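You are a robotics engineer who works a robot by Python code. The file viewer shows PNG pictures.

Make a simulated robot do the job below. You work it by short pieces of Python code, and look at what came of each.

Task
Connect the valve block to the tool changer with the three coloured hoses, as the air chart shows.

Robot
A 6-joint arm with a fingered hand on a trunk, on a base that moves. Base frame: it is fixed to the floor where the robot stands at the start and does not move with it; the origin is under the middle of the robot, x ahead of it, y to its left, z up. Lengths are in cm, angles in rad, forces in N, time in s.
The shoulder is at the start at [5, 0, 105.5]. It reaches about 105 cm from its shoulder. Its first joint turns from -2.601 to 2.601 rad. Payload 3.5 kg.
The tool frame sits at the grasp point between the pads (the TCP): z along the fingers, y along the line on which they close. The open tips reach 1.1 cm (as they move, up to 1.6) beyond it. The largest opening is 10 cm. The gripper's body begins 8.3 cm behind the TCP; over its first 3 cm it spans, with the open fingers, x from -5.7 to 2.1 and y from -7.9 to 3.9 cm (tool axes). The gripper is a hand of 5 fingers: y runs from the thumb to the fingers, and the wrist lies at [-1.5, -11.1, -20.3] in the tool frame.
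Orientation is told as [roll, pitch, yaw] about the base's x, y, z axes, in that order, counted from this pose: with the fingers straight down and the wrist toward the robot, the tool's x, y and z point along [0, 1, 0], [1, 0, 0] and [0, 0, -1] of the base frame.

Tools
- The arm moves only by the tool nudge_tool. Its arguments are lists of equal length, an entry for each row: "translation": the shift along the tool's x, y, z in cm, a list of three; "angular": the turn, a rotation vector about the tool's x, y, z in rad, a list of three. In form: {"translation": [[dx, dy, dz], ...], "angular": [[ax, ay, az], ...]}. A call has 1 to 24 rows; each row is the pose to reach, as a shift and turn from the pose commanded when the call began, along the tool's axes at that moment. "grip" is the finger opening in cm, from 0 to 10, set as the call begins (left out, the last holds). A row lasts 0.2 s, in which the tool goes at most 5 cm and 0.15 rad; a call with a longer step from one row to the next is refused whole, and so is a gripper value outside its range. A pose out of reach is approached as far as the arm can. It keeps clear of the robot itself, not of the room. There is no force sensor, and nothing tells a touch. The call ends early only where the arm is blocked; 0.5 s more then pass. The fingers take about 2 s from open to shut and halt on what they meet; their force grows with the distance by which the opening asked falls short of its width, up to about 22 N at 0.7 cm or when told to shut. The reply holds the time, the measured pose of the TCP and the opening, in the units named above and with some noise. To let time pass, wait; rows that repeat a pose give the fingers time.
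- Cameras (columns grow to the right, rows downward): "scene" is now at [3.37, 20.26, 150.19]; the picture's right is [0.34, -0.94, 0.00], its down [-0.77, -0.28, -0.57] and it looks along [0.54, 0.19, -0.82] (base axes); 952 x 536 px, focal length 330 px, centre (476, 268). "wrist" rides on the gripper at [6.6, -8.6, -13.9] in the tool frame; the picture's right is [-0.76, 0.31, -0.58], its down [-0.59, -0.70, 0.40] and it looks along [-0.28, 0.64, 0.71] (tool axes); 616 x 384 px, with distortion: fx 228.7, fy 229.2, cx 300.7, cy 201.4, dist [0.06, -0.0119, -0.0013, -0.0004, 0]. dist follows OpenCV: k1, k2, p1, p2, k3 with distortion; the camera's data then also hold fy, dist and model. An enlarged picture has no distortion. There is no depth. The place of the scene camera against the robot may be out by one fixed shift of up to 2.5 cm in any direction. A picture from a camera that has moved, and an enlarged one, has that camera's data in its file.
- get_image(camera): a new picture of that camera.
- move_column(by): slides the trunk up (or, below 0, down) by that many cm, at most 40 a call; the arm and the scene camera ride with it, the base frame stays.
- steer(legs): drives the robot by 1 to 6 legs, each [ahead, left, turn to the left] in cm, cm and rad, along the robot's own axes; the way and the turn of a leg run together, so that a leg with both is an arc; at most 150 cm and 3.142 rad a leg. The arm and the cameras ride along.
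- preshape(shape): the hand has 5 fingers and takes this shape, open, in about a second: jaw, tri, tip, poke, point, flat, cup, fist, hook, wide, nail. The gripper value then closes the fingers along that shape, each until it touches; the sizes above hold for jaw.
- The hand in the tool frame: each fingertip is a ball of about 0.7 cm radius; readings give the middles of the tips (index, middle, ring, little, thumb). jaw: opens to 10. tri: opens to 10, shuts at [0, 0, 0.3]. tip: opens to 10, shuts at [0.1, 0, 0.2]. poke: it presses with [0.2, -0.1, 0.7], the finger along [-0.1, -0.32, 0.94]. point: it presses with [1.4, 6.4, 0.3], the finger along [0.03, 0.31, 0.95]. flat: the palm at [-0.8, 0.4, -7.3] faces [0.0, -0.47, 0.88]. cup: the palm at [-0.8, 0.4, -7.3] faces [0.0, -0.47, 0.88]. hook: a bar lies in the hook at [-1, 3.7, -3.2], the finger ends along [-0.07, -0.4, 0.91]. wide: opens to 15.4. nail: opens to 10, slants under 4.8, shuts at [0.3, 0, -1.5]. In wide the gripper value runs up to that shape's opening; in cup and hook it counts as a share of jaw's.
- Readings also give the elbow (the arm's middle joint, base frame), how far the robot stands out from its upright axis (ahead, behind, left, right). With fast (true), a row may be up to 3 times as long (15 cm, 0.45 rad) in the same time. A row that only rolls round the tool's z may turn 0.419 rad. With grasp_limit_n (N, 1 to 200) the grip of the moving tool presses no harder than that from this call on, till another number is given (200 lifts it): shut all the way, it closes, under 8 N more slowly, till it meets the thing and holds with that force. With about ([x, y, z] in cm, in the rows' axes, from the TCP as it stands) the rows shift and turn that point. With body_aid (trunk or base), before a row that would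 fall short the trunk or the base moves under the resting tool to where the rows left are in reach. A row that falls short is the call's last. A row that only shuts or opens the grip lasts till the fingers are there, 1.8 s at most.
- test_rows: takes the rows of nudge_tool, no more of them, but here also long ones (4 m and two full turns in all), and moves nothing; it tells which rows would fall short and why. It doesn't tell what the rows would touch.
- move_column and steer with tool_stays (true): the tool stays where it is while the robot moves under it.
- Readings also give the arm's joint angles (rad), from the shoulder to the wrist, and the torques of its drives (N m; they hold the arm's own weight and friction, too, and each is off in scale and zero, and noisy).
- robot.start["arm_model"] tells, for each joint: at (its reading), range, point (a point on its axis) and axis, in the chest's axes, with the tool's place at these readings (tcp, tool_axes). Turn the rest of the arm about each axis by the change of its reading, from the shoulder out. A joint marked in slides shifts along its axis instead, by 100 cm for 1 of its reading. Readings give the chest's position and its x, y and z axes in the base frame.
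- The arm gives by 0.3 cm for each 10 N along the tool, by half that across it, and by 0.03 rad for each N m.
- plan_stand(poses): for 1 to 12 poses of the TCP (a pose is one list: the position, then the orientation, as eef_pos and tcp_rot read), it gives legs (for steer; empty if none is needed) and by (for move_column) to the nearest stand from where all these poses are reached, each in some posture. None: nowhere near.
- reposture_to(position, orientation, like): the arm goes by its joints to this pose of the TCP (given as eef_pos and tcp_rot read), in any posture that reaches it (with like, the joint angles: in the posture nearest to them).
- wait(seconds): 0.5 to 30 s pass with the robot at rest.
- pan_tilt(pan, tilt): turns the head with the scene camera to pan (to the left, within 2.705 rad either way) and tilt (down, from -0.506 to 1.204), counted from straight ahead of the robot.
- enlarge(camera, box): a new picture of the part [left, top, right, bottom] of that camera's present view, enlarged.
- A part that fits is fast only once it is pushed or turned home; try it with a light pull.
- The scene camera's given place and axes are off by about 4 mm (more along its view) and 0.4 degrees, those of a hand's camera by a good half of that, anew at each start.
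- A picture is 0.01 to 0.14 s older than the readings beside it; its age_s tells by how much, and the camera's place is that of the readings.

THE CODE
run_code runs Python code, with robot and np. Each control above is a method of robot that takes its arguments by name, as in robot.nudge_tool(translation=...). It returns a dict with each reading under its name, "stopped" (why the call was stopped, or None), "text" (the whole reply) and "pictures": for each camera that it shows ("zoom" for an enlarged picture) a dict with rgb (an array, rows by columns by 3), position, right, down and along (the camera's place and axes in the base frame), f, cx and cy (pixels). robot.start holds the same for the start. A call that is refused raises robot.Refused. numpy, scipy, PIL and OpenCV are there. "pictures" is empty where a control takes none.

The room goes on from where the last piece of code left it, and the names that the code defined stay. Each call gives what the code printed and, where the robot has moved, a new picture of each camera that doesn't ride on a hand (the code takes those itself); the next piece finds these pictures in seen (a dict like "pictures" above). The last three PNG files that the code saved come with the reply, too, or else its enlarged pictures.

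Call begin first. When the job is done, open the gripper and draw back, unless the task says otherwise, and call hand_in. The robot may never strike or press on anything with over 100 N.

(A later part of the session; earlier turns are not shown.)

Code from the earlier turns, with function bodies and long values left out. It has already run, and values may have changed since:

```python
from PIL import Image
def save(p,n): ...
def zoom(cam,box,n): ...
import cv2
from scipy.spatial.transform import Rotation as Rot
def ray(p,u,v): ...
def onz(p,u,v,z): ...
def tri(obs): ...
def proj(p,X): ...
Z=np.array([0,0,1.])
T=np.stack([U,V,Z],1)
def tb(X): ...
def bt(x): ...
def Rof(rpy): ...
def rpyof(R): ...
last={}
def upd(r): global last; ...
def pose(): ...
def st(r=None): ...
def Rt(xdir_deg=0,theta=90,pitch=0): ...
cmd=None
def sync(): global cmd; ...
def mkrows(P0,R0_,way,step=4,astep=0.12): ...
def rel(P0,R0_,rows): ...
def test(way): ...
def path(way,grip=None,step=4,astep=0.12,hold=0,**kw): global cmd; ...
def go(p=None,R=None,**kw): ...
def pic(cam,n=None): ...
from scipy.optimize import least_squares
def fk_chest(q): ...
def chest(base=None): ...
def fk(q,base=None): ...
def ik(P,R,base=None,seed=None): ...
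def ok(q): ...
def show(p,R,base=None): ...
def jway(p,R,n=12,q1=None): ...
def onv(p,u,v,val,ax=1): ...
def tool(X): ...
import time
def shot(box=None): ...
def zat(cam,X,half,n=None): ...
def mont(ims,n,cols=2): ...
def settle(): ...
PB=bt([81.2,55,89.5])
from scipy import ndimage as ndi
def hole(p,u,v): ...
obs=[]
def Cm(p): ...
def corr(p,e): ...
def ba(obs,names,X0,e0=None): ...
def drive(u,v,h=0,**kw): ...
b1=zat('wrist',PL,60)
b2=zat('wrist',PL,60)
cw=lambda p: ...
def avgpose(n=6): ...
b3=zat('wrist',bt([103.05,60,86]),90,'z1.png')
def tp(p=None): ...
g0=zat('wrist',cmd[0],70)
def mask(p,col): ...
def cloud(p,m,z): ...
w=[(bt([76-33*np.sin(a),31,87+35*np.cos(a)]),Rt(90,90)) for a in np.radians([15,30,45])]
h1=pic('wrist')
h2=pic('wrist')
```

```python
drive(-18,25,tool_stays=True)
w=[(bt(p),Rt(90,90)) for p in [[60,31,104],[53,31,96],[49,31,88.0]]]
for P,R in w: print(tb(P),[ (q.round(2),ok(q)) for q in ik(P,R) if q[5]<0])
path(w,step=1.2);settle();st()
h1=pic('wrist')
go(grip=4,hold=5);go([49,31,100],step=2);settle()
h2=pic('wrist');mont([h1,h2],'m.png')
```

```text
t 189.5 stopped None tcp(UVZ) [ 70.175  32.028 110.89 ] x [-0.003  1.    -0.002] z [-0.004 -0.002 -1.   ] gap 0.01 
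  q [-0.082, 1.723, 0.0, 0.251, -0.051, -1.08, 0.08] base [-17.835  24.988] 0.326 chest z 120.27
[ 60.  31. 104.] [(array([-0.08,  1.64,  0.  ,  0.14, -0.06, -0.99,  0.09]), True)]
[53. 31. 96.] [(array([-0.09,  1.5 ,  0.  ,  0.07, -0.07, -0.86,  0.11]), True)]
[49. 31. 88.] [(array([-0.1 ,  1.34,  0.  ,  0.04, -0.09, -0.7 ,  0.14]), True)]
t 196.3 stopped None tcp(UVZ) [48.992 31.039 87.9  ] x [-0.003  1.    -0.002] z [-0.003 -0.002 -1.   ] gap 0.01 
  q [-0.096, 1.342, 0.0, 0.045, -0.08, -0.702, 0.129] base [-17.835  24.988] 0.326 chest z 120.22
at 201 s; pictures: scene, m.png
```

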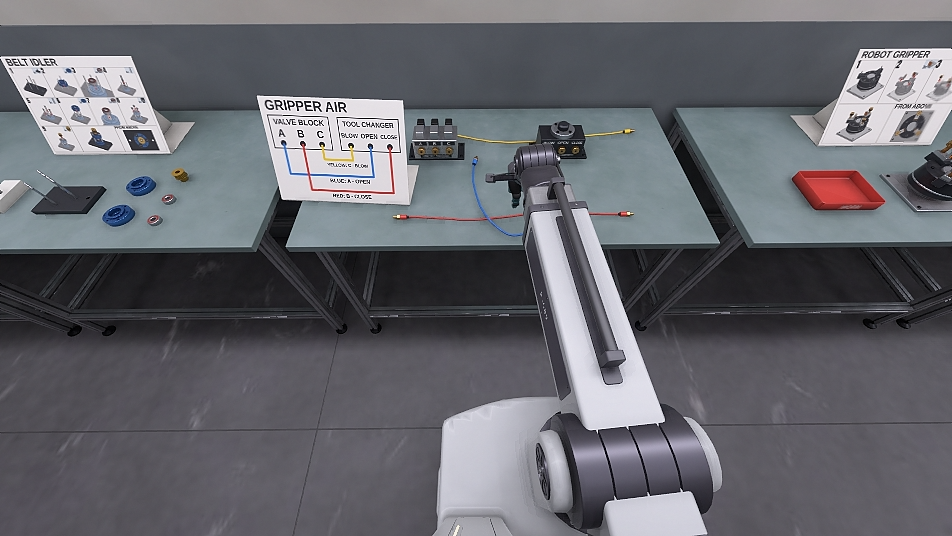

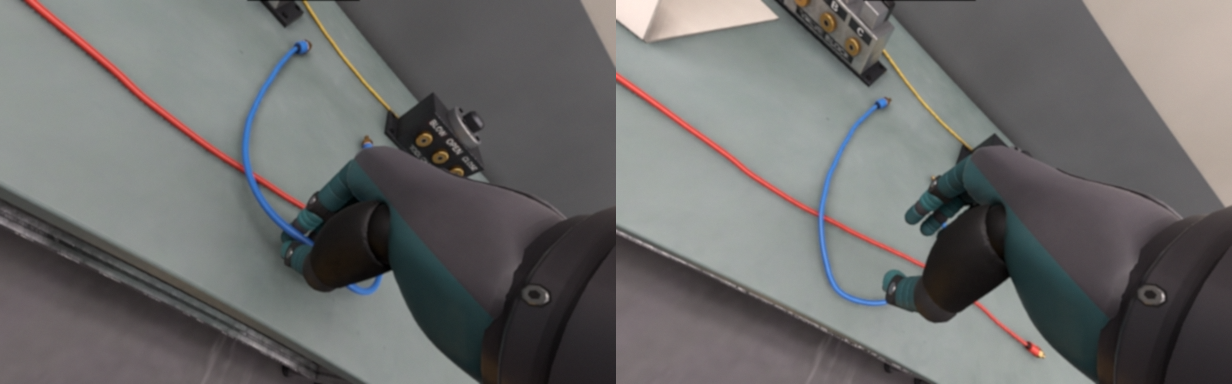

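```python
go([60,31,104],step=3)
drive(-2,25)
def plotmap(ps,n='map.png',z=85.5,lim=(40,118,-35,105),sc=9):
    u0,u1,v0,v1=lim
    uu,vv=np.meshgrid(np.arange(u1,u0,-1/sc),np.arange(v1,v0,-1/sc),indexing='ij')
    X=np.stack([uu,vv,np.full_like(uu,z)],-1)@T.T
    p=ps;Xc=(X-np.array(p['position']))@Cm(p);x=Xc[...,0]/Xc[...,2];y=Xc[...,1]/Xc[...,2]
    if p.get('dist') is not None:
        k1,k2,p1,p2,k3=p['dist'];r2=x*x+y*y;f=1+k1*r2+k2*r2*r2
        bad=r2>3;x,y=x*f+2*p1*x*y+p2*(r2+2*x*x),y*f+p1*(r2+2*y*y)+2*p2*x*y;x[bad]=99
    mx=(p['cx']+p['f']*x-.5).astype(np.float32);my=(p['cy']+p.get('fy',p['f'])*y-.5).astype(np.float32);mx[Xc[...,2]<=0]=-99
    im=cv2.remap(np.ascontiguousarray(p['rgb']),mx,my,cv2.INTER_CUBIC)
    g=10 if u1-u0>25 else 2
    for u in range(int(np.ceil(u0/g))*g,int(u1)+1,g):
        r=int((u1-u)*sc);cv2.line(im,(0,r),(12,r),(255,255,255),1);cv2.putText(im,str(u),(14,r+4),0,0.4,(255,255,255),1)
        for v in range(int(np.ceil(v0/g))*g,int(v1)+1,g): cv2.circle(im,(int((v1-v)*sc),r),1,(255,255,255),-1)
    for v in range(int(np.ceil(v0/g))*g,int(v1)+1,g):
        c=int((v1-v)*sc);cv2.putText(im,str(v),(c-8,12),0,0.4,(255,255,255),1)
    if n: Image.fromarray(im).save(n)
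    return im
go([76,18,108],Rt(60,90));settle();st()
h1=cw(pic('wrist','w.png'));plotmap(h1,lim=(42,105,0,70),sc=13)
```

```text
t 203.9 stopped None tcp(UVZ) [ 75.707  31.391 103.92 ] x [-0.005  1.    -0.002] z [-0.004 -0.002 -1.   ] gap 4.07 
  q [-0.082, 1.637, 0.0, 0.143, -0.052, -0.997, 0.084] base [-1.943 24.787] 0.325 chest z 120.25
t 205.8 stopped None tcp(UVZ) [ 75.877  17.909 108.39 ] x [0.5   0.866 0.001] z [ 0.001  0.001 -1.   ] gap 4.07 
  q [0.042, 1.703, 0.0, 0.155, -0.309, -1.133, 0.525] base [-1.974 24.787] 0.325 chest z 120.25
at 206 s; pictures: scene, w.png, map.png
```

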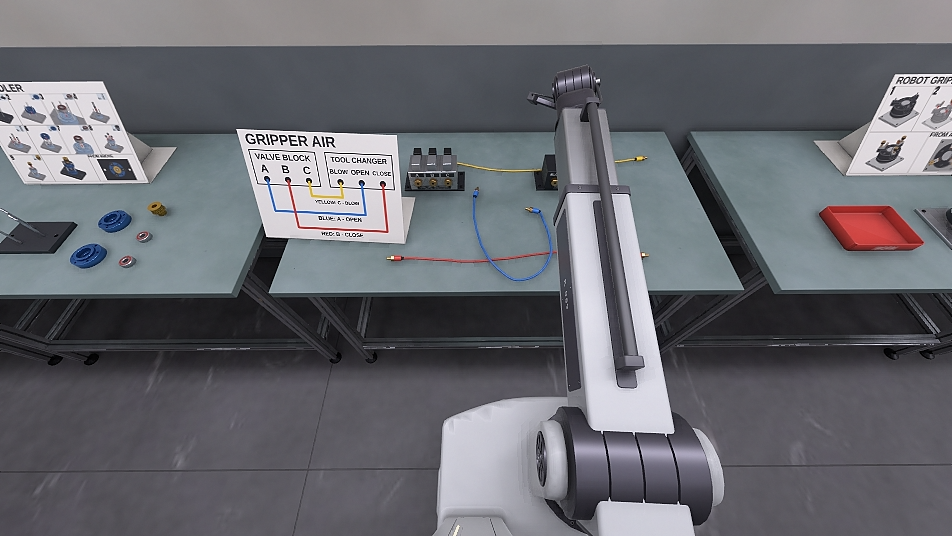

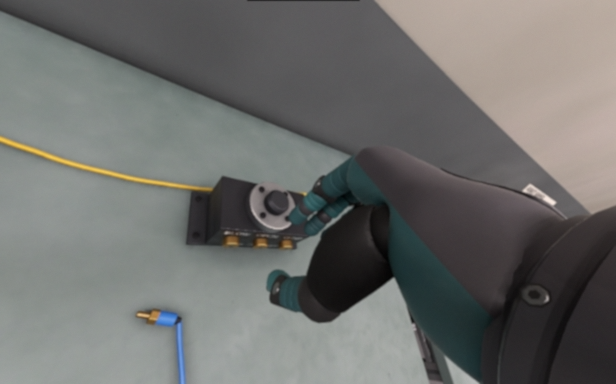

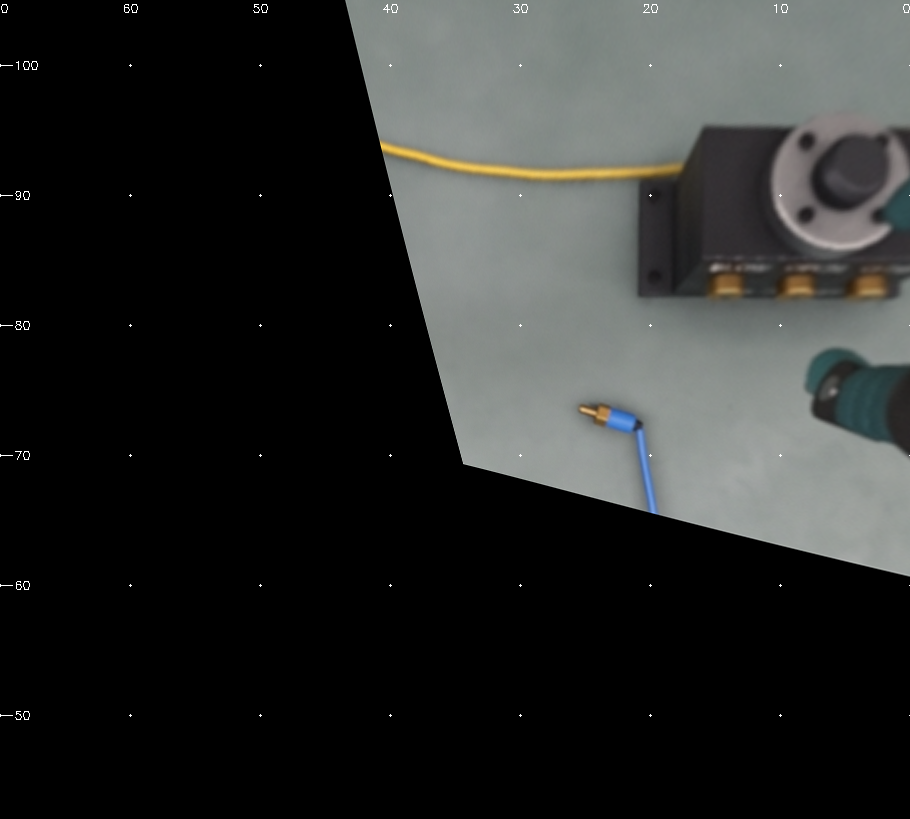

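```python
drive(3,22)
PT=bt([81.2,11.2,89.5])
cal2=[];pl=[]
for p,R in [([68,8,97],Rt(0,45,0)),([66,2,96],Rt(25,50,-10)),([64,10,95],Rt(-20,45,-10)),([70,4,97],Rt(50,80,0)),([71,13,94],Rt(0,70,0)),([74,8,92],Rt(0,45,0))]:
    q=[q for q in ik(bt(p),R) if q[5]<0][0]
    if not ok(q): print('skip',p,q);continue
    go(p,R);settle();cal2.append(zat('wrist',PT,110))
mont(cal2,'m.png')
```

```text
t 207.6 stopped None tcp(UVZ) [ 81.011  15.03  108.32 ] x [0.5   0.866 0.001] z [ 0.001  0.001 -1.   ] gap 4.07 
  q [0.042, 1.703, 0.0, 0.155, -0.309, -1.131, 0.525] base [ 2.663 22.311] 0.324 chest z 120.24
at 223 s; pictures: scene, m.png
```

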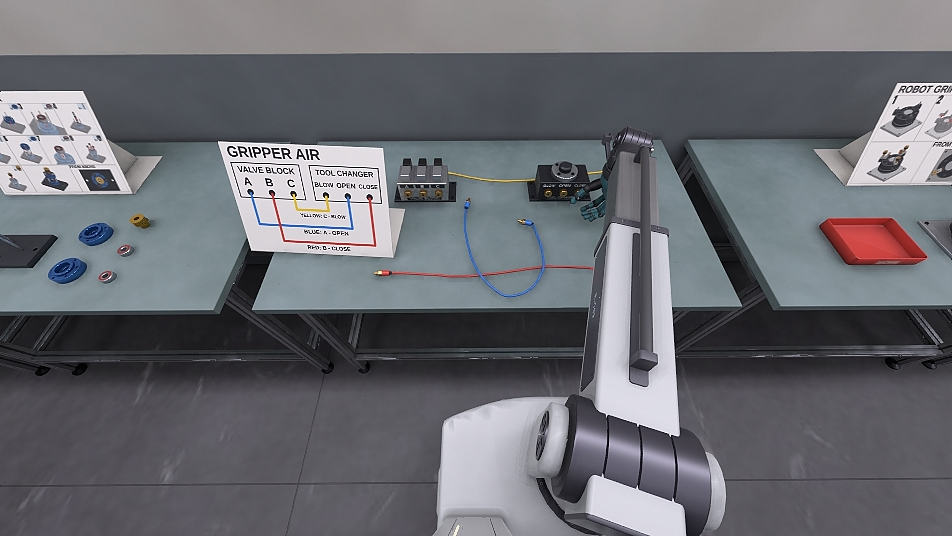

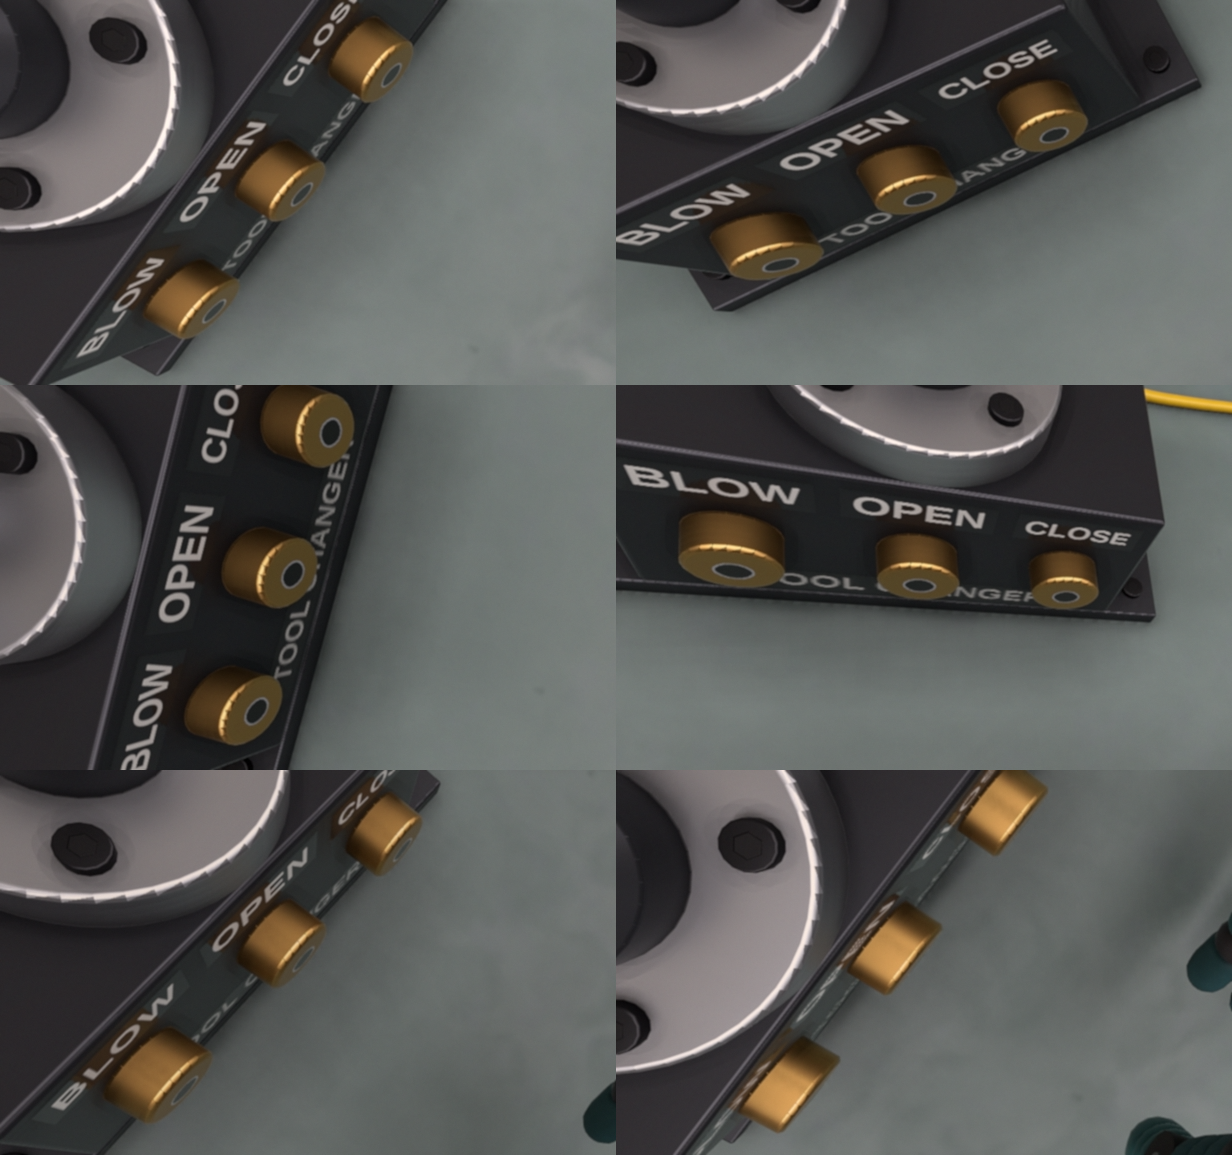

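```python
cl2={(0,'close'):(392,73),(0,'open'):(303,194),(0,'blow'):(214,311),(1,'close'):(1056-616,134),(1,'open'):(919-616,198),(1,'blow'):(780-616,264),
(2,'close'):(330,432-384),(2,'open'):(293,573-384),(2,'blow'):(257,710-384),(3,'blow'):(734-616,570-384),(3,'open'):(919-616,585-384),(3,'close'):(1066-616,596-384),
(4,'close'):(403,850-768),(4,'open'):(303,958-768),(4,'blow'):(185,1090-768)}
obs2=[]
for (i,n),uv in cl2.items():
    h=hole(cal2[i],*uv)
    if h is None or np.hypot(h[0]-uv[0],h[1]-uv[1])>4: print('manual',i,n,uv,h);h=uv
    obs2.append((cal2[i],n,h[:2]))
names=['A','B','C','blow','open','close']
ew,ports=ba(obs+obs2,names,[PB]*3+[PT]*3)
sv=zat('scene',PB,55,'z1.png');st_=zat('scene',PT,55,'z2.png')
for n in names: print(n,proj(sv if n in 'ABC' else st_,ports[n]))
```

```text
manual 0 blow (214, 311) None
manual 4 close (403, 82) None
manual 4 open (303, 190) None
manual 4 blow (185, 322) None
e [ 0.157 -0.173  0.011 -0.005  0.001  0.007] sd [0.092 0.078 0.065 0.003 0.003 0.002]
res [0.03 0.08 0.05 0.04 0.03 0.03 0.03 0.07 0.07 0.07 0.02 0.01 0.   0.04
 0.04 0.04 0.04 0.05 0.04 0.02 0.02 0.03 0.05 0.04 0.03 0.03 0.03 0.03
 0.04 0.   0.01]
A [80.91  59.527 89.793] [0.055 0.109 0.151]
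B [80.904 54.824 89.734] [0.061 0.081 0.146]
C [80.894 50.104 89.67 ] [0.068 0.054 0.129]
blow [81.111 15.636 89.47 ] [0.046 0.049 0.094]
open [81.082 10.846 89.45 ] [0.046 0.037 0.085]
close [81.025  6.059 89.458] [0.047 0.032 0.08 ]
A [346.705 270.559]
B [477.108 271.465]
C [607.859 272.53 ]
blow [356.634 269.251]
open [488.486 269.84 ]
close [620.553 270.418]
at 223 s; pictures: z1.png, z2.png
```

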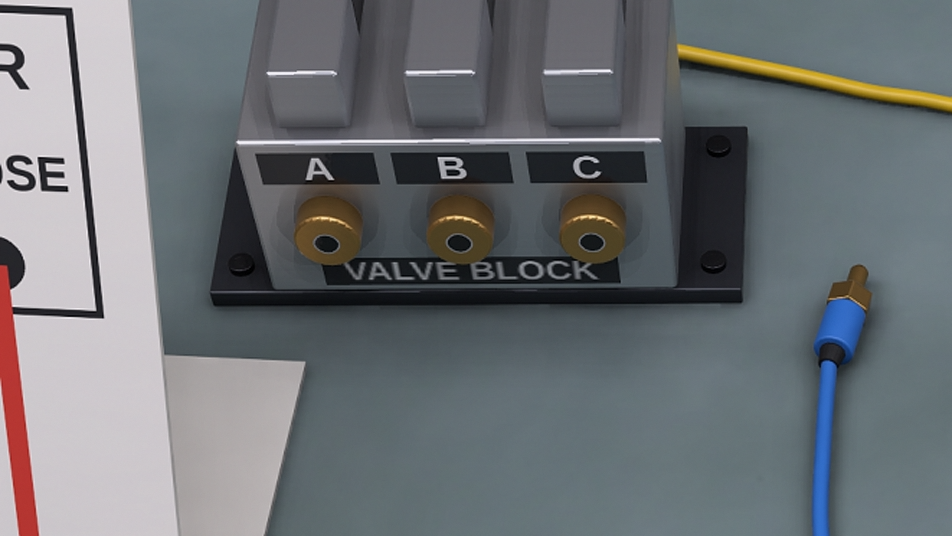

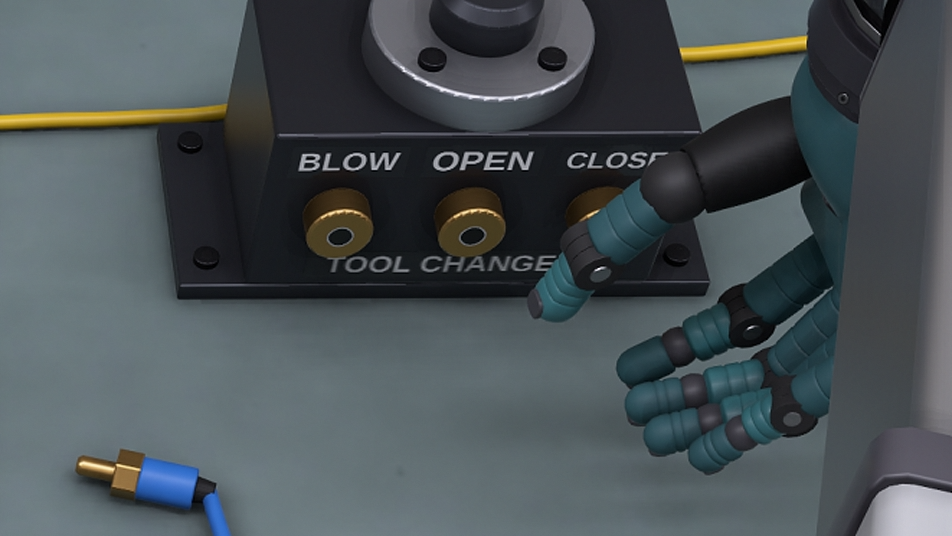

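```python
from skimage import measure as _m
```

```text
Traceback (most recent call last):
  File "code45", line 1, in <module>
    from skimage import measure as _m
ModuleNotFoundError: No module named 'skimage'
at 223 s; pictures: none, as the robot has not moved
```

```python
DIM=dict(rp=0.31,lp=1.45,rr=0.25,ah=0.80,lh=1.0,rs=0.75,ls=2.0)
def frame(a,roll=0,up=Z):
    a=a/np.linalg.norm(a);b=np.cross(up,a);b/=np.linalg.norm(b);c=np.cross(a,b)
    return np.stack([a,b*np.cos(roll)+c*np.sin(roll),-b*np.sin(roll)+c*np.cos(roll)],1)
def sdf(Q,D=None):
    D=D or DIM
    x=Q[...,0];r=np.hypot(Q[...,1],Q[...,2])
    def box(d1,d2): return np.minimum(np.maximum(d1,d2),0)+np.hypot(np.maximum(d1,0),np.maximum(d2,0))
    pin=box(r-D['rp']+D['rr'],np.maximum(x-D['lp']+D['rr'],-x-0.5))-D['rr']
    hx=np.max([abs(Q[...,1]*np.cos(t)+Q[...,2]*np.sin(t)) for t in (np.pi/6,np.pi/2,5*np.pi/6)],0)-D['ah']
    hexa=box(hx,np.maximum(x,-x-D['lh']))
    sl=box(r-D['rs']+.1,np.maximum(x+0.5,-x-D['lh']-D['ls']+.1))-.1
    return np.minimum(np.minimum(pin,hexa),sl)
def pmask(p):
    im=cv2.GaussianBlur(p['rgb'].astype(np.float32),(0,0),0.8);R_,G_,B_=im[...,0],im[...,1],im[...,2]
    warm=(R_-B_>0.22*R_+3)&(R_>G_*1.02);blue=(B_>G_*1.35)&(B_>R_*1.6)&(B_>35)
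    m=ndi.binary_fill_holes(ndi.binary_closing(warm|blue,iterations=2))
    mx=im.max(2);mn=im.min(2);bg=(mx-mn<0.28*mx)&(mx>42)&(G_>=R_-2)
    return m,bg
def edgepts(p,H,a,tol=0.6):
    m,bg=pmask(p);cs,_=cv2.findContours(m.astype(np.uint8),cv2.RETR_EXTERNAL,cv2.CHAIN_APPROX_NONE)
    pts=np.concatenate([c[:,0] for c in cs]).astype(float)
    g=cv2.GaussianBlur(m.astype(np.float32),(0,0),2);gy,gx=np.gradient(g);ii=pts.astype(int)
    n=-np.stack([gx[ii[:,1],ii[:,0]],gy[ii[:,1],ii[:,0]]],1);n/=np.linalg.norm(n,axis=1)[:,None]+1e-9
    o=np.clip(np.round(pts+4*n).astype(int),0,[m.shape[1]-1,m.shape[0]-1])
    k=bg[o[:,1],o[:,0]];pts=(pts+.5+.5*n)[k][::2]
    d=np.c_[(pts[:,0]-p['cx'])/p['f'],(pts[:,1]-p['cy'])/p['f'],np.ones(len(pts))]@Cm(p).T;d/=np.linalg.norm(d,axis=1)[:,None]
    s=rayres(np.array(p['position']),d,H,frame(a));ax=axial(np.array(p['position']),d,H,a)
    k=(abs(s)<tol)&(ax>-3.3)
    return pts[k],d[k]
def axial(o,d,H,a):
    w=o-H;b=d@a;return ((w@a)-b*(d@w))/(1-b*b+1e-9)
def rayres(o,d,H,F,D=None):
    t0=(H-F[:,0]*0.8-o)@d.T;t=t0[:,None]+np.linspace(-2.6,2.6,105)[None]
    Q=(o+d[:,None]*t[...,None]-H)@F
    return sdf(Q,D).min(1)
def dirv(yaw,pit): return T@np.array([np.cos(pit)*np.cos(yaw),np.cos(pit)*np.sin(yaw),np.sin(pit)])
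def fitplug(ps,h0,yaw,pit=0,zfix=None,dims=False,tol=0.6,prior=None,quiet=False):
    """h0: hex front centre (table frame); yaw,pit in deg"""
    best=None;x0=np.r_[h0,np.radians([yaw,pit]),0.]
    keys=list(DIM) if dims else []
    for it,tl in enumerate((tol,0.25)):
        E=[edgepts(p,bt(x0[:3]),dirv(*x0[3:5]),tl) for p in ps]
        def f(x):
            D=dict(DIM);D.update(zip(keys,x[6:]));H=bt(x[:3]);F=frame(dirv(*x[3:5]),x[5])
            r=[rayres(np.array(p['position']),e[1],H,F,D)/0.03 for p,e in zip(ps,E) if len(e[1])]
            if zfix is not None: r.append(np.repeat([(x[2]-zfix)/0.03,x[4]/0.02],10))
            if prior is not None: r.append(prior(x))
            return np.concatenate(r)
        best=None
        for rl in ((0,0.35,0.7) if it==0 else (x0[5],)):
            o=least_squares(f,np.r_[x0[:5],rl,[DIM[k] for k in keys]],loss='soft_l1' if it==0 else 'cauchy',diff_step=None,x_scale=[1,1,1,.3,.3,1]+[1]*len(keys),max_nfev=40)
            if best is None or o.cost<best.cost: best=o
        x0=best.x[:6]
    x=best.x
    if not quiet: print('hex front',x[:3],'yaw,pitch,roll',np.degrees(x[3:6]),'tip',x[:3]+DIM['lp']*tb(dirv(*x[3:5])),'n',[len(e[0]) for e in E],'med res',np.median(abs(best.fun))*0.03,dict(zip(keys,x[6:].round(3))))
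    return dict(H=bt(x[:3]),a=dirv(*x[3:5]),x=x,E=E)
def overlay(p,fit,pts=None):
    im=np.ascontiguousarray(p['rgb']).copy();F=frame(fit['a'],fit['x'][5]);H=fit['H'];D=DIM
    def ring(x,r,n):
        t=np.arange(n+1)*2*np.pi/n;P=[proj(p,H+F@np.array([x,r*np.cos(u),r*np.sin(u)]))-.5 for u in t]
        cv2.polylines(im,[(np.array(P)*16).astype(np.int32)],False,(0,255,0),1,cv2.LINE_AA,4)
    ring(D['lp']-D['rr'],D['rp'],16);ring(0,D['ah']/.866,6);ring(-D['lh'],D['ah']/.866,6);ring(-D['lh']-D['ls'],D['rs'],20)
    if pts is not None:
        for u,v in pts: im[min(int(v),im.shape[0]-1),min(int(u),im.shape[1]-1)]=(255,0,255)
    return im
def showfit(ps,f,n='m.png'): mont([overlay(p,f,e[0]) for p,e in zip(ps,f['E'])],n)
ps=[cw(b) for b in (b1,b2,b3,g0)]
t0=time.time();f=fitplug(ps,[103.05,61.8,85.8],90,dims=True);print(time.time()-t0);showfit(ps,f)
```

```text
hex front [103.068  61.788  85.76 ] yaw,pitch,roll [89.521 -1.983  2.156] tip [103.08   63.237  85.709] n [247, 229, 173, 239] med res 0.03234584750764966 {'rp': np.float64(0.391), 'lp': np.float64(1.364), 'rr': np.float64(-0.77), 'ah': np.float64(0.828), 'lh': np.float64(0.697), 'rs': np.float64(0.754), 'ls': np.float64(2.188)}
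20.97692894935608
at 223 s; pictures: m.png
```

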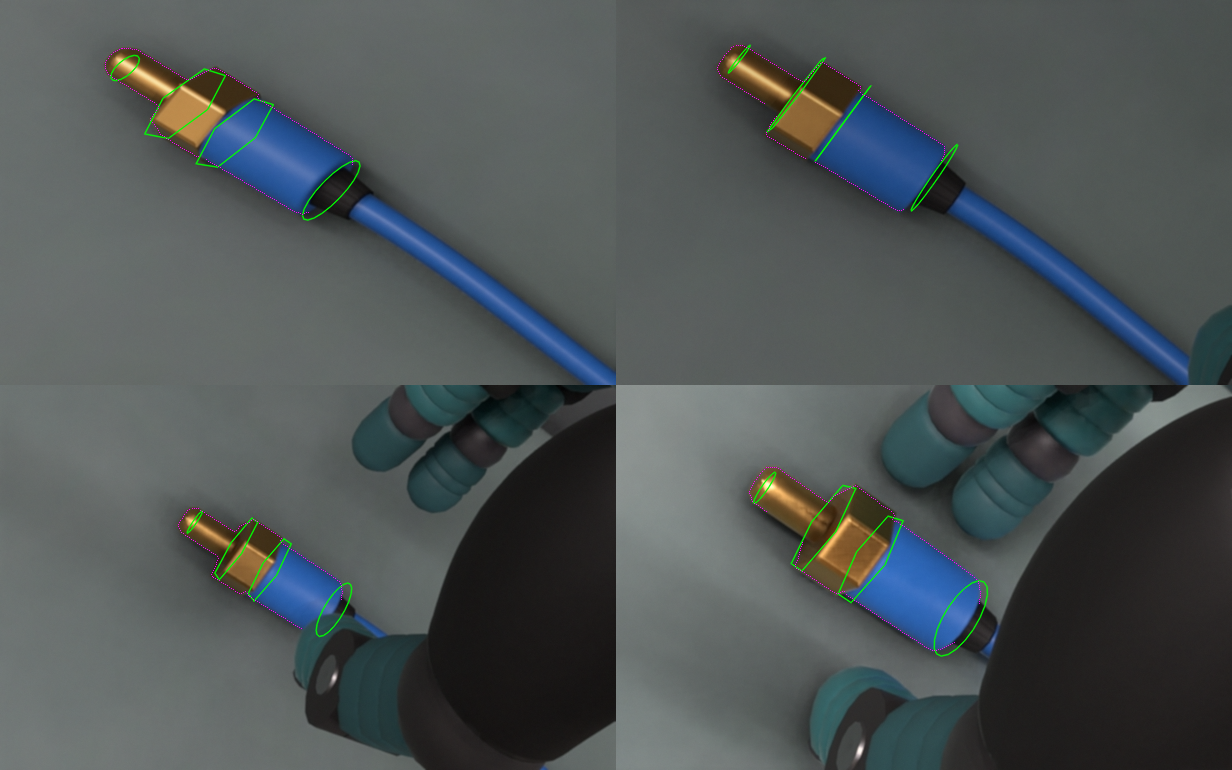

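```python
DIM=dict(rp=0.37,lp=1.35,ah=0.78,lh=0.9,rs=0.74,ls=1.95)
def sdf(Q,D=None):
    D=D or DIM;rr=0.27
    x=Q[...,0];r=np.hypot(Q[...,1],Q[...,2])
    def box(d1,d2): return np.minimum(np.maximum(d1,d2),0)+np.hypot(np.maximum(d1,0),np.maximum(d2,0))
    pin=box(r-D['rp']+rr,np.maximum(x-D['lp']+rr,-x-0.5))-rr
    hx=np.maximum(np.maximum(abs(Q[...,1]*.866+Q[...,2]*.5),abs(Q[...,2])),abs(-Q[...,1]*.866+Q[...,2]*.5))-D['ah']
    hexa=box(hx,np.maximum(x,-x-D['lh']))
    sl=box(r-D['rs']+.1,np.maximum(x+0.5,-x-D['lh']-D['ls']+.1))-.1
    return np.minimum(np.minimum(pin,hexa),sl)
def rayres(o,d,H,F,D=None):
    t0=(H-F[:,0]*0.8-o)@d.T;t=t0[:,None]+np.linspace(-2.4,2.4,33)[None]
    of=(o-H)@F;df=d@F
    s=sdf(of+df[:,None]*t[...,None],D);tm=t[np.arange(len(t)),s.argmin(1)]
    t=tm[:,None]+np.linspace(-.15,.15,21)[None]
    return sdf(of+df[:,None]*t[...,None],D).min(1)
def overlay(p,fit,pts=None):
    im=np.ascontiguousarray(p['rgb']).copy();F=frame(fit['a'],fit['x'][5]);H=fit['H'];D=DIM
    def ring(x,r,n):
        t=np.arange(n+1)*2*np.pi/n;P=[proj(p,H+F@np.array([x,r*np.cos(u),r*np.sin(u)]))-.5 for u in t]
        cv2.polylines(im,[(np.array(P)*16).astype(np.int32)],False,(0,255,0),1,cv2.LINE_AA,4)
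    ring(D['lp']-.27,D['rp'],16);ring(0,D['ah']/.866,6);ring(-D['lh'],D['ah']/.866,6);ring(-D['lh']-D['ls'],D['rs'],20)
    if pts is not None:
        for u,v in pts: im[min(int(v),im.shape[0]-1),min(int(u),im.shape[1]-1)]=(255,0,255)
    return im
ims=[]
for p in ps:
    t0=time.time();f=fitplug([p],[103.05,61.8,85.8],90,dims=True,zfix=85.8);ims.append(overlay(p,f,f['E'][0][0]))
print(time.time()-t0);mont(ims,'m.png')
```

```text
hex front [103.114  61.814  85.8  ] yaw,pitch,roll [89.454 -0.066 21.453] tip [103.127  63.164  85.798] n [247] med res 0.004332835654153544 {'rp': np.float64(0.346), 'lp': np.float64(1.437), 'ah': np.float64(0.745), 'lh': np.float64(0.887), 'rs': np.float64(0.75), 'ls': np.float64(2.019)}
hex front [102.943  61.816  85.8  ] yaw,pitch,roll [89.525  0.032 19.448] tip [102.954  63.166  85.801] n [229] med res 0.005170370211302955 {'rp': np.float64(0.349), 'lp': np.float64(1.415), 'ah': np.float64(0.756), 'lh': np.float64(0.883), 'rs': np.float64(0.75), 'ls': np.float64(2.013)}
hex front [103.001  61.893  85.8  ] yaw,pitch,roll [89.697  0.003 22.711] tip [103.008  63.243  85.8  ] n [173] med res 0.005038298377622152 {'rp': np.float64(0.354), 'lp': np.float64(1.425), 'ah': np.float64(0.744), 'lh': np.float64(0.869), 'rs': np.float64(0.755), 'ls': np.float64(2.032)}
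hex front [103.075  61.772  85.8  ] yaw,pitch,roll [89.809  0.01  21.681] tip [103.08   63.122  85.8  ] n [239] med res 0.003538982873267968 {'rp': np.float64(0.354), 'lp': np.float64(1.428), 'ah': np.float64(0.741), 'lh': np.float64(0.876), 'rs': np.float64(0.755), 'ls': np.float64(2.018)}
2.523453950881958
at 223 s; pictures: m.png
```

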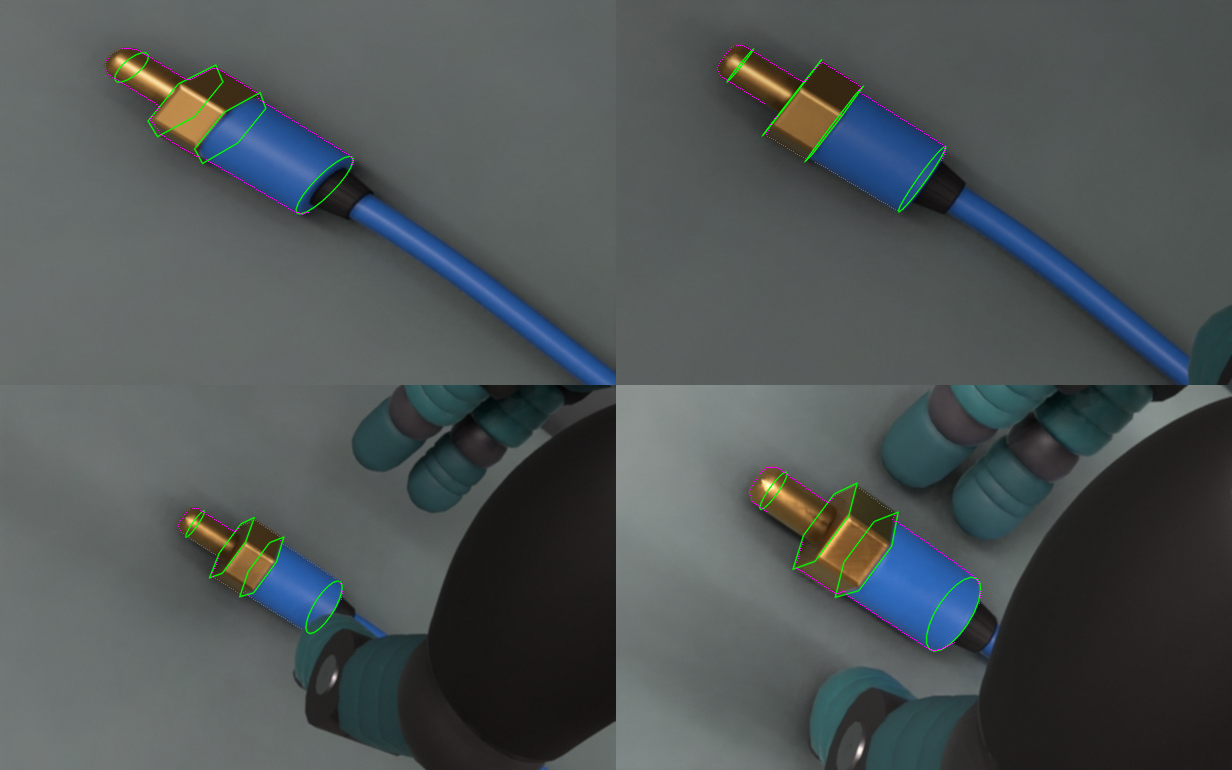

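```python
DIM=dict(rp=0.35,lp=1.425,ah=0.745,lh=0.88,rs=0.753,ls=2.02)
def blobplug(p,near,col,rad=4,z=85.8):
    """rough hex front and yaw of a plug lying on the table"""
    im=p['rgb'].astype(float);R_,G_,B_=im[...,0],im[...,1],im[...,2]
    m,_=pmask(p);m=ndi.binary_opening(m,iterations=2);lab,n=ndi.label(m);best=None
    for l in range(1,n+1):
        mm=lab==l
        if mm.sum()<150: continue
        c=cloud(p,mm,z);d=np.linalg.norm(c.mean(0)[:2]-near[:2])
        if best is None or d<best[0]: best=(d,c)
    c=best[1][:,:2];mu=c.mean(0);w,v=np.linalg.eigh(np.cov(c.T));ax=v[:,1]
    return mu,ax
def lookplug(c,yaw,half=60):
    p=cw(zat('wrist',bt([c[0],c[1],85.8]),half))
    mu,ax=blobplug(p,np.array(c[:2]),None)
    if ax@[np.cos(np.radians(yaw)),np.sin(np.radians(yaw))]<0: ax=-ax
    f=fitplug([p],[*(mu+ax*1.1),85.8],np.degrees(np.arctan2(ax[1],ax[0])),zfix=85.8)
    f['p']=p;return f
go([70,10,100],Rt(20,70));upd(robot.preshape(shape='tri'))
go([72.5,21,92],Rt(75,90),grip=3.2);settle()
f=lookplug([73,23],75);showfit([f['p']],f)
```

```text
hex front [73.236 24.254 85.797] yaw,pitch,roll [73.049  0.065 11.365] tip [73.652 25.618 85.799] n [202] med res 0.004235662163922627 {}
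at 228 s; pictures: scene, m.png
```

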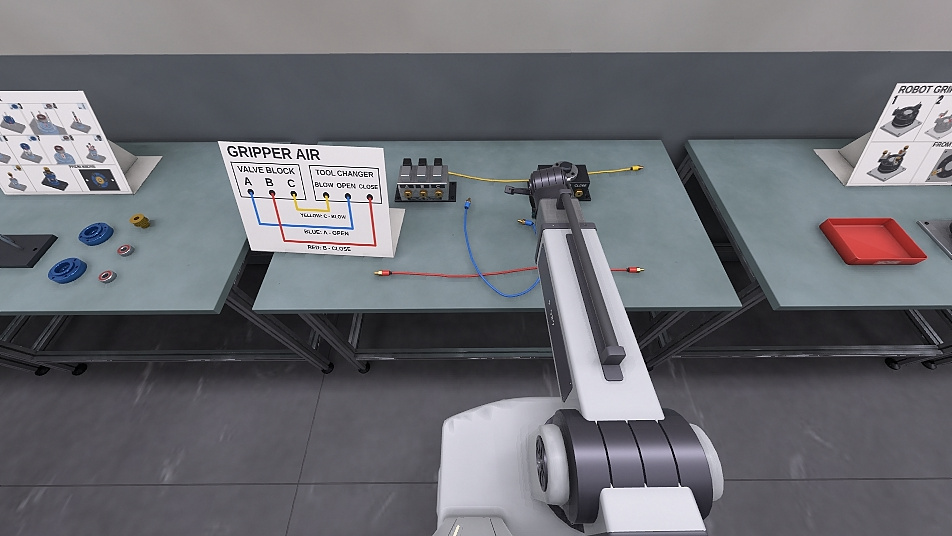

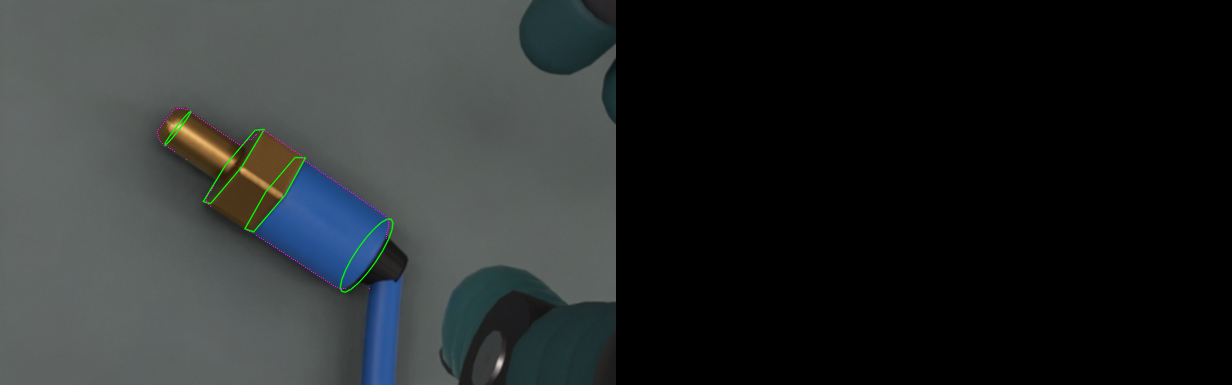

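```python
def wz(X,half=60):
    raw=zat('wrist',X,half);p=cw(raw);p['TP'],p['TR']=tp(raw);return p
def intool(f,p):
    h=p['TR'].T@(f['H']-p['TP']);a=p['TR'].T@f['a'];return h,a
def fithand(h0,a0,extra=[],half=50,quiet=False):
    P,R=tp();p=wz(P+R@h0,half);H=p['TP']+p['TR']@h0;a=tb(p['TR']@a0)
    f=fitplug([p]+extra,tb(H),np.degrees(np.arctan2(a[1],a[0])),np.degrees(np.arcsin(a[2])),quiet=quiet);f['p']=p
    f['h'],f['at']=intool(f,p);print('  in tool: hex',f['h'],'axis',f['at'],'tip',f['h']+f['at']*DIM['lp'],'gap',last['finger_gap'],np.array(last['fingertips'])[[0,1,4]].tolist());return f
def approach(f,back=1.4,side=0.15,z=86.1,theta=90):
    yaw=np.degrees(f['x'][3]);R=Rt(yaw,theta);c=f['H']-f['a']*back+R[:,1]*side;c[2]=z
    go(tb(c)+[0,0,2.5],R,step=2.5);settle()
    P,_=tp();err=P-cmd[0];print('err',tb(err))
    go(tb(c-err),R,step=0.8);settle()
    p=wz(f['H'],55);g=fitplug([p],f['x'][:3],yaw,zfix=85.8);g['p']=p;h,a=intool(g,p);print('in tool',h,a,'tcp',tb(p['TP']),last['joint torques'])
    g['h'],g['at']=h,a;return g
g=approach(f);showfit([g['p']],g)
```

```text
err [-0.017 -0.023  0.027]
hex front [73.22  24.224 85.797] yaw,pitch,roll [73.061  0.251  8.18 ] tip [73.635 25.587 85.803] n [195] med res 0.006731604103172306 {}
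in tool [ 1.25  -0.153  0.304] [ 1.     0.002 -0.004] tcp [73.005 22.983 86.101] [0.15, 11.81, -0.67, -5.39, -0.06, 0.53, -0.12]
at 232 s; pictures: scene, m.png
```

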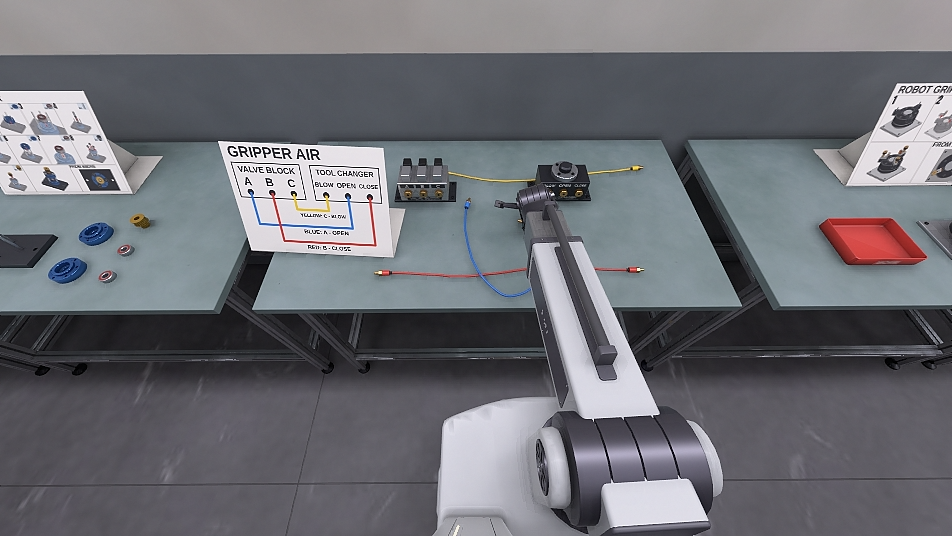

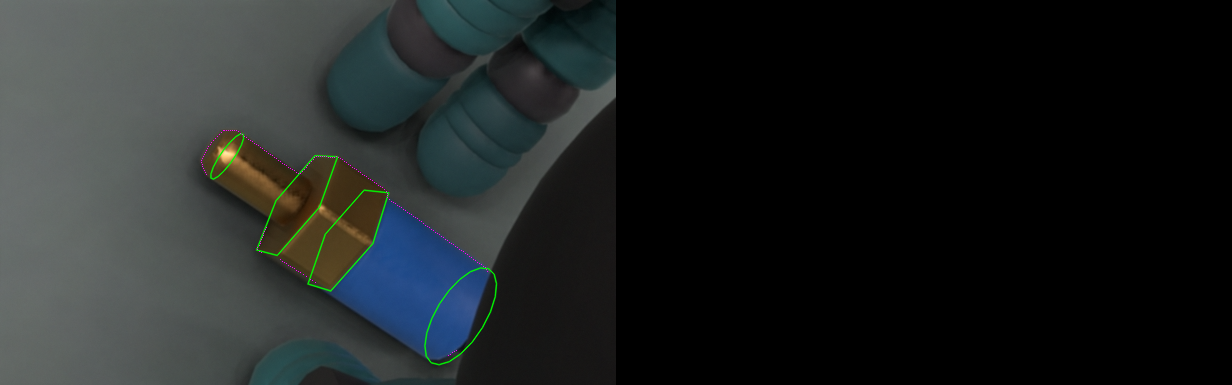

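```python
p=g['p']
for t in np.array(last['fingertips'])[[0,1,4]]: print(t,proj(p,p['TP']+p['TR']@t))
def nud(d,**kw): return go(tb(cmd[0]+cmd[1]@np.array(d,float)),**kw)
def mv(d,**kw): return go(tb(cmd[0])+np.array(d,float),**kw)
nud([-0.17,0,0])
go(grip=0,grasp_limit_n=15,hold=4);settle()
f1=fithand(np.array([1.42,-0.2,0.3]),np.array([1.,0,0]))
mv([0,0,2.5],step=0.8);settle()
f2=fithand(f1['h'],f1['at'])
upd(robot.wait(seconds=5))
f3=fithand(f2['h'],f2['at'])
mont([overlay(x['p'],x) for x in (f1,f2,f3)],'m.png')
```

```text
[0.83 2.43 0.43] [378.603  78.177]
[-0.92  2.28  0.37] [467.303 149.716]
[-0.04 -2.39  0.29] [313.794 405.386]
hex front [73.716 23.481 84.234] yaw,pitch,roll [ 70.267 -11.247  33.168] tip [74.188 24.797 83.956] n [120] med res 0.011004367936963994 {}
  in tool: hex [0.834 0.673 1.936] axis [0.979 0.051 0.196] tip [2.229 0.745 2.215] gap 0.96 [[0.91, 0.98, 0.28], [-0.96, 1.19, 0.3], [0.12, -1.32, 0.25]]
hex front [73.091 23.922 87.904] yaw,pitch,roll [ 75.262  -2.204 -55.279] tip [73.453 25.299 87.849] n [181] med res 0.005672656388699904 {}
  in tool: hex [ 1.194 -0.151  0.615] axis [ 0.999 -0.036  0.038] tip [ 2.617 -0.201  0.669] gap 0.97 [[0.91, 0.98, 0.28], [-0.96, 1.19, 0.3], [-0.02, -1.33, 0.19]]
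hex front [73.074 23.986 88.03 ] yaw,pitch,roll [74.599 -0.977  6.631] tip [73.452 25.36  88.005] n [171] med res 0.005757249766022876 {}
  in tool: hex [ 1.25  -0.186  0.489] axis [ 1.    -0.024  0.017] tip [ 2.674 -0.221  0.513] gap 1.32 [[0.91, 0.98, 0.28], [-0.96, 1.19, 0.3], [0.16, -1.45, 0.28]]
at 242 s; pictures: scene, m.png
```

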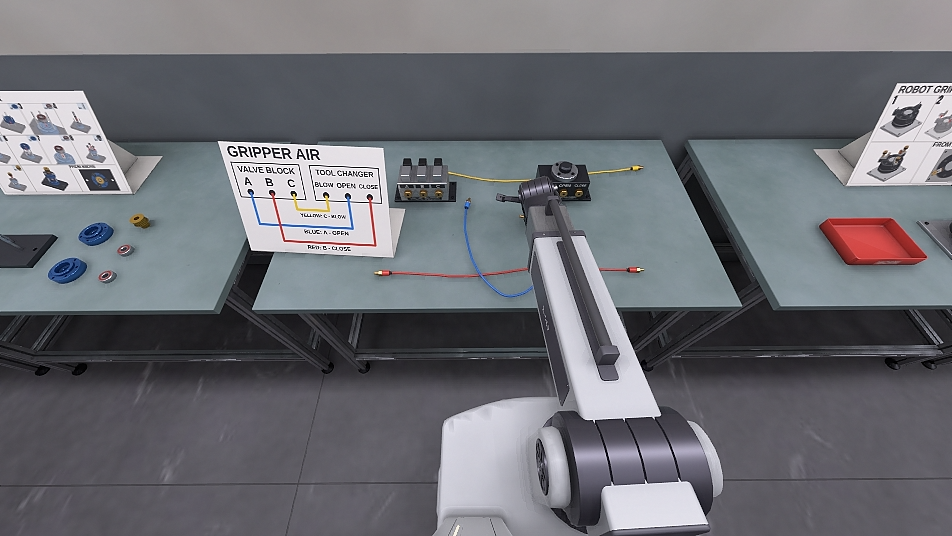

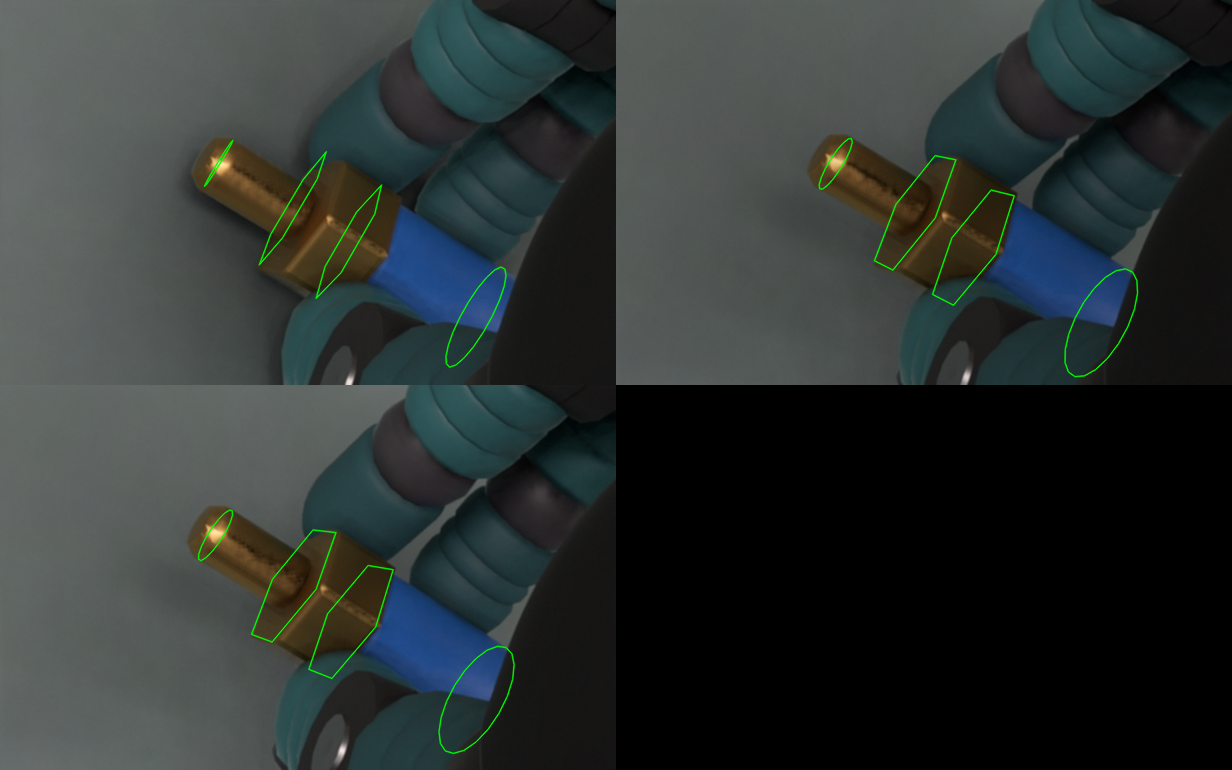

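```python
def edgepts(p,H,a,tol=0.6):
    m,bg=pmask(p);cs,_=cv2.findContours(m.astype(np.uint8),cv2.RETR_EXTERNAL,cv2.CHAIN_APPROX_NONE)
    pts=np.concatenate([c[:,0] for c in cs]).astype(float)
    g=cv2.GaussianBlur(m.astype(np.float32),(0,0),2);gy,gx=np.gradient(g);ii=pts.astype(int)
    n=-np.stack([gx[ii[:,1],ii[:,0]],gy[ii[:,1],ii[:,0]]],1);n/=np.linalg.norm(n,axis=1)[:,None]+1e-9
    o=np.clip(np.round(pts+4*n).astype(int),0,[m.shape[1]-1,m.shape[0]-1])
    kb=bg[o[:,1],o[:,0]][::2];pts=(pts+.5+.5*n)[::2]
    d=np.c_[(pts[:,0]-p['cx'])/p['f'],(pts[:,1]-p['cy'])/p['f'],np.ones(len(pts))]@Cm(p).T;d/=np.linalg.norm(d,axis=1)[:,None]
    o=np.array(p['position']);s=rayres(o,d,H,frame(a));ax=axial(o,d,H,a)
    k=kb|(ax>0.35)
    if 'TR' in p:
        nrm=np.cross(H-o,a);nrm*=np.sign(nrm@p['TR'][:,1]);k=k|((d@nrm>0)&(ax>-1.9))
    k&=(abs(s)<tol)&(ax>-3.3)
    return pts[k],d[k]
def fithand(h0,a0,extra=[],half=50,quiet=True,sd=0.15):
    P,R=tp();p=wz(P+R@h0,half);H=p['TP']+p['TR']@h0;a=tb(p['TR']@a0)
    def prior(x):
        h=p['TR'].T@(bt(x[:3])-p['TP']);aa=p['TR'].T@dirv(*x[3:5]);c=h-aa*h[0]/aa[0]
        return np.repeat([(c[1]+0.17)/sd,(c[2]-0.35)/(sd*2)],3)*0.5
    f=fitplug([p]+extra,tb(H),np.degrees(np.arctan2(a[1],a[0])),np.degrees(np.arcsin(a[2])),quiet=quiet,prior=prior);f['p']=p
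    f['h'],f['at']=intool(f,p);f['tip']=f['H']+f['a']*DIM['lp']
    print('plug tip',tb(f['tip']),'yaw,pitch',np.degrees(f['x'][3:5]).round(1),'| in tool: hex',f['h'],'axis',f['at'],'tip',f['h']+f['at']*DIM['lp'],'n',[len(e[0]) for e in f['E']]);return f
def place(f,tip,theta,yaw=0,pit=0):
    """tool pose that puts the held plug's tip at tip (table frame), its axis along yaw/pit"""
    R=Rt(yaw,theta,-pit);a=R@f['at'];want=dirv(np.radians(yaw),np.radians(pit))
    ax=np.cross(a,want);R=Rot.from_rotvec(ax/max(np.linalg.norm(ax),1e-9)*np.arccos(np.clip(a@want,-1,1))).as_matrix()@R
    return np.array(tip)-tb(R@(f['h']+f['at']*DIM['lp'])),R
f=fithand(np.array([1.3,-0.18,0.4]),np.array([1.,0,0]))
PO=tb(ports['open'])
p_,R_=place(f,PO+[-2.5,0,0],50);show(p_,R_)
path([(bt([72,18,91]),Rt(45,85)),(bt(p_+[-2,1,1.5]),Rt(5,60)),(bt(p_),R_)],step=1.5,astep=0.1);settle();st()
f=fithand(f['h'],f['at'])
sz=zat('scene',bt(PO+[-2,0,0]),45,'z1.png');Image.fromarray(overlay(f['p'],f,f['E'][0][0])).save('z2.png')
```

```text
plug tip [73.467 25.348 87.978] yaw,pitch [74.7 -1.4] | in tool: hex [ 1.244 -0.165  0.508] axis [ 0.999 -0.026  0.024] tip [ 2.668 -0.203  0.541] n [236]
   [75.898 10.437 89.731] [ 0.234  1.458  0.     0.207  0.051 -1.466  1.362] True
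   [75.898 10.437 89.731] [ 0.234  1.458  0.     0.207 -3.091  1.466 -1.78 ] False
t 246.6 stopped None tcp(UVZ) [75.94  10.562 89.62 ] x [ 1.    -0.03   0.002] z [ 0.021  0.64  -0.768] gap 0.94 
  q [0.234, 1.457, 0.0, 0.208, 0.051, -1.464, 1.356] base [ 2.654 22.314] 0.324 chest z 120.24
plug tip [78.4   10.98  89.353] yaw,pitch [-0.4 -1.3] | in tool: hex [ 1.182 -0.159  0.598] axis [ 0.999 -0.001  0.037] tip [ 2.606 -0.16   0.65 ] n [227]
at 247 s; pictures: scene, z1.png, z2.png
```

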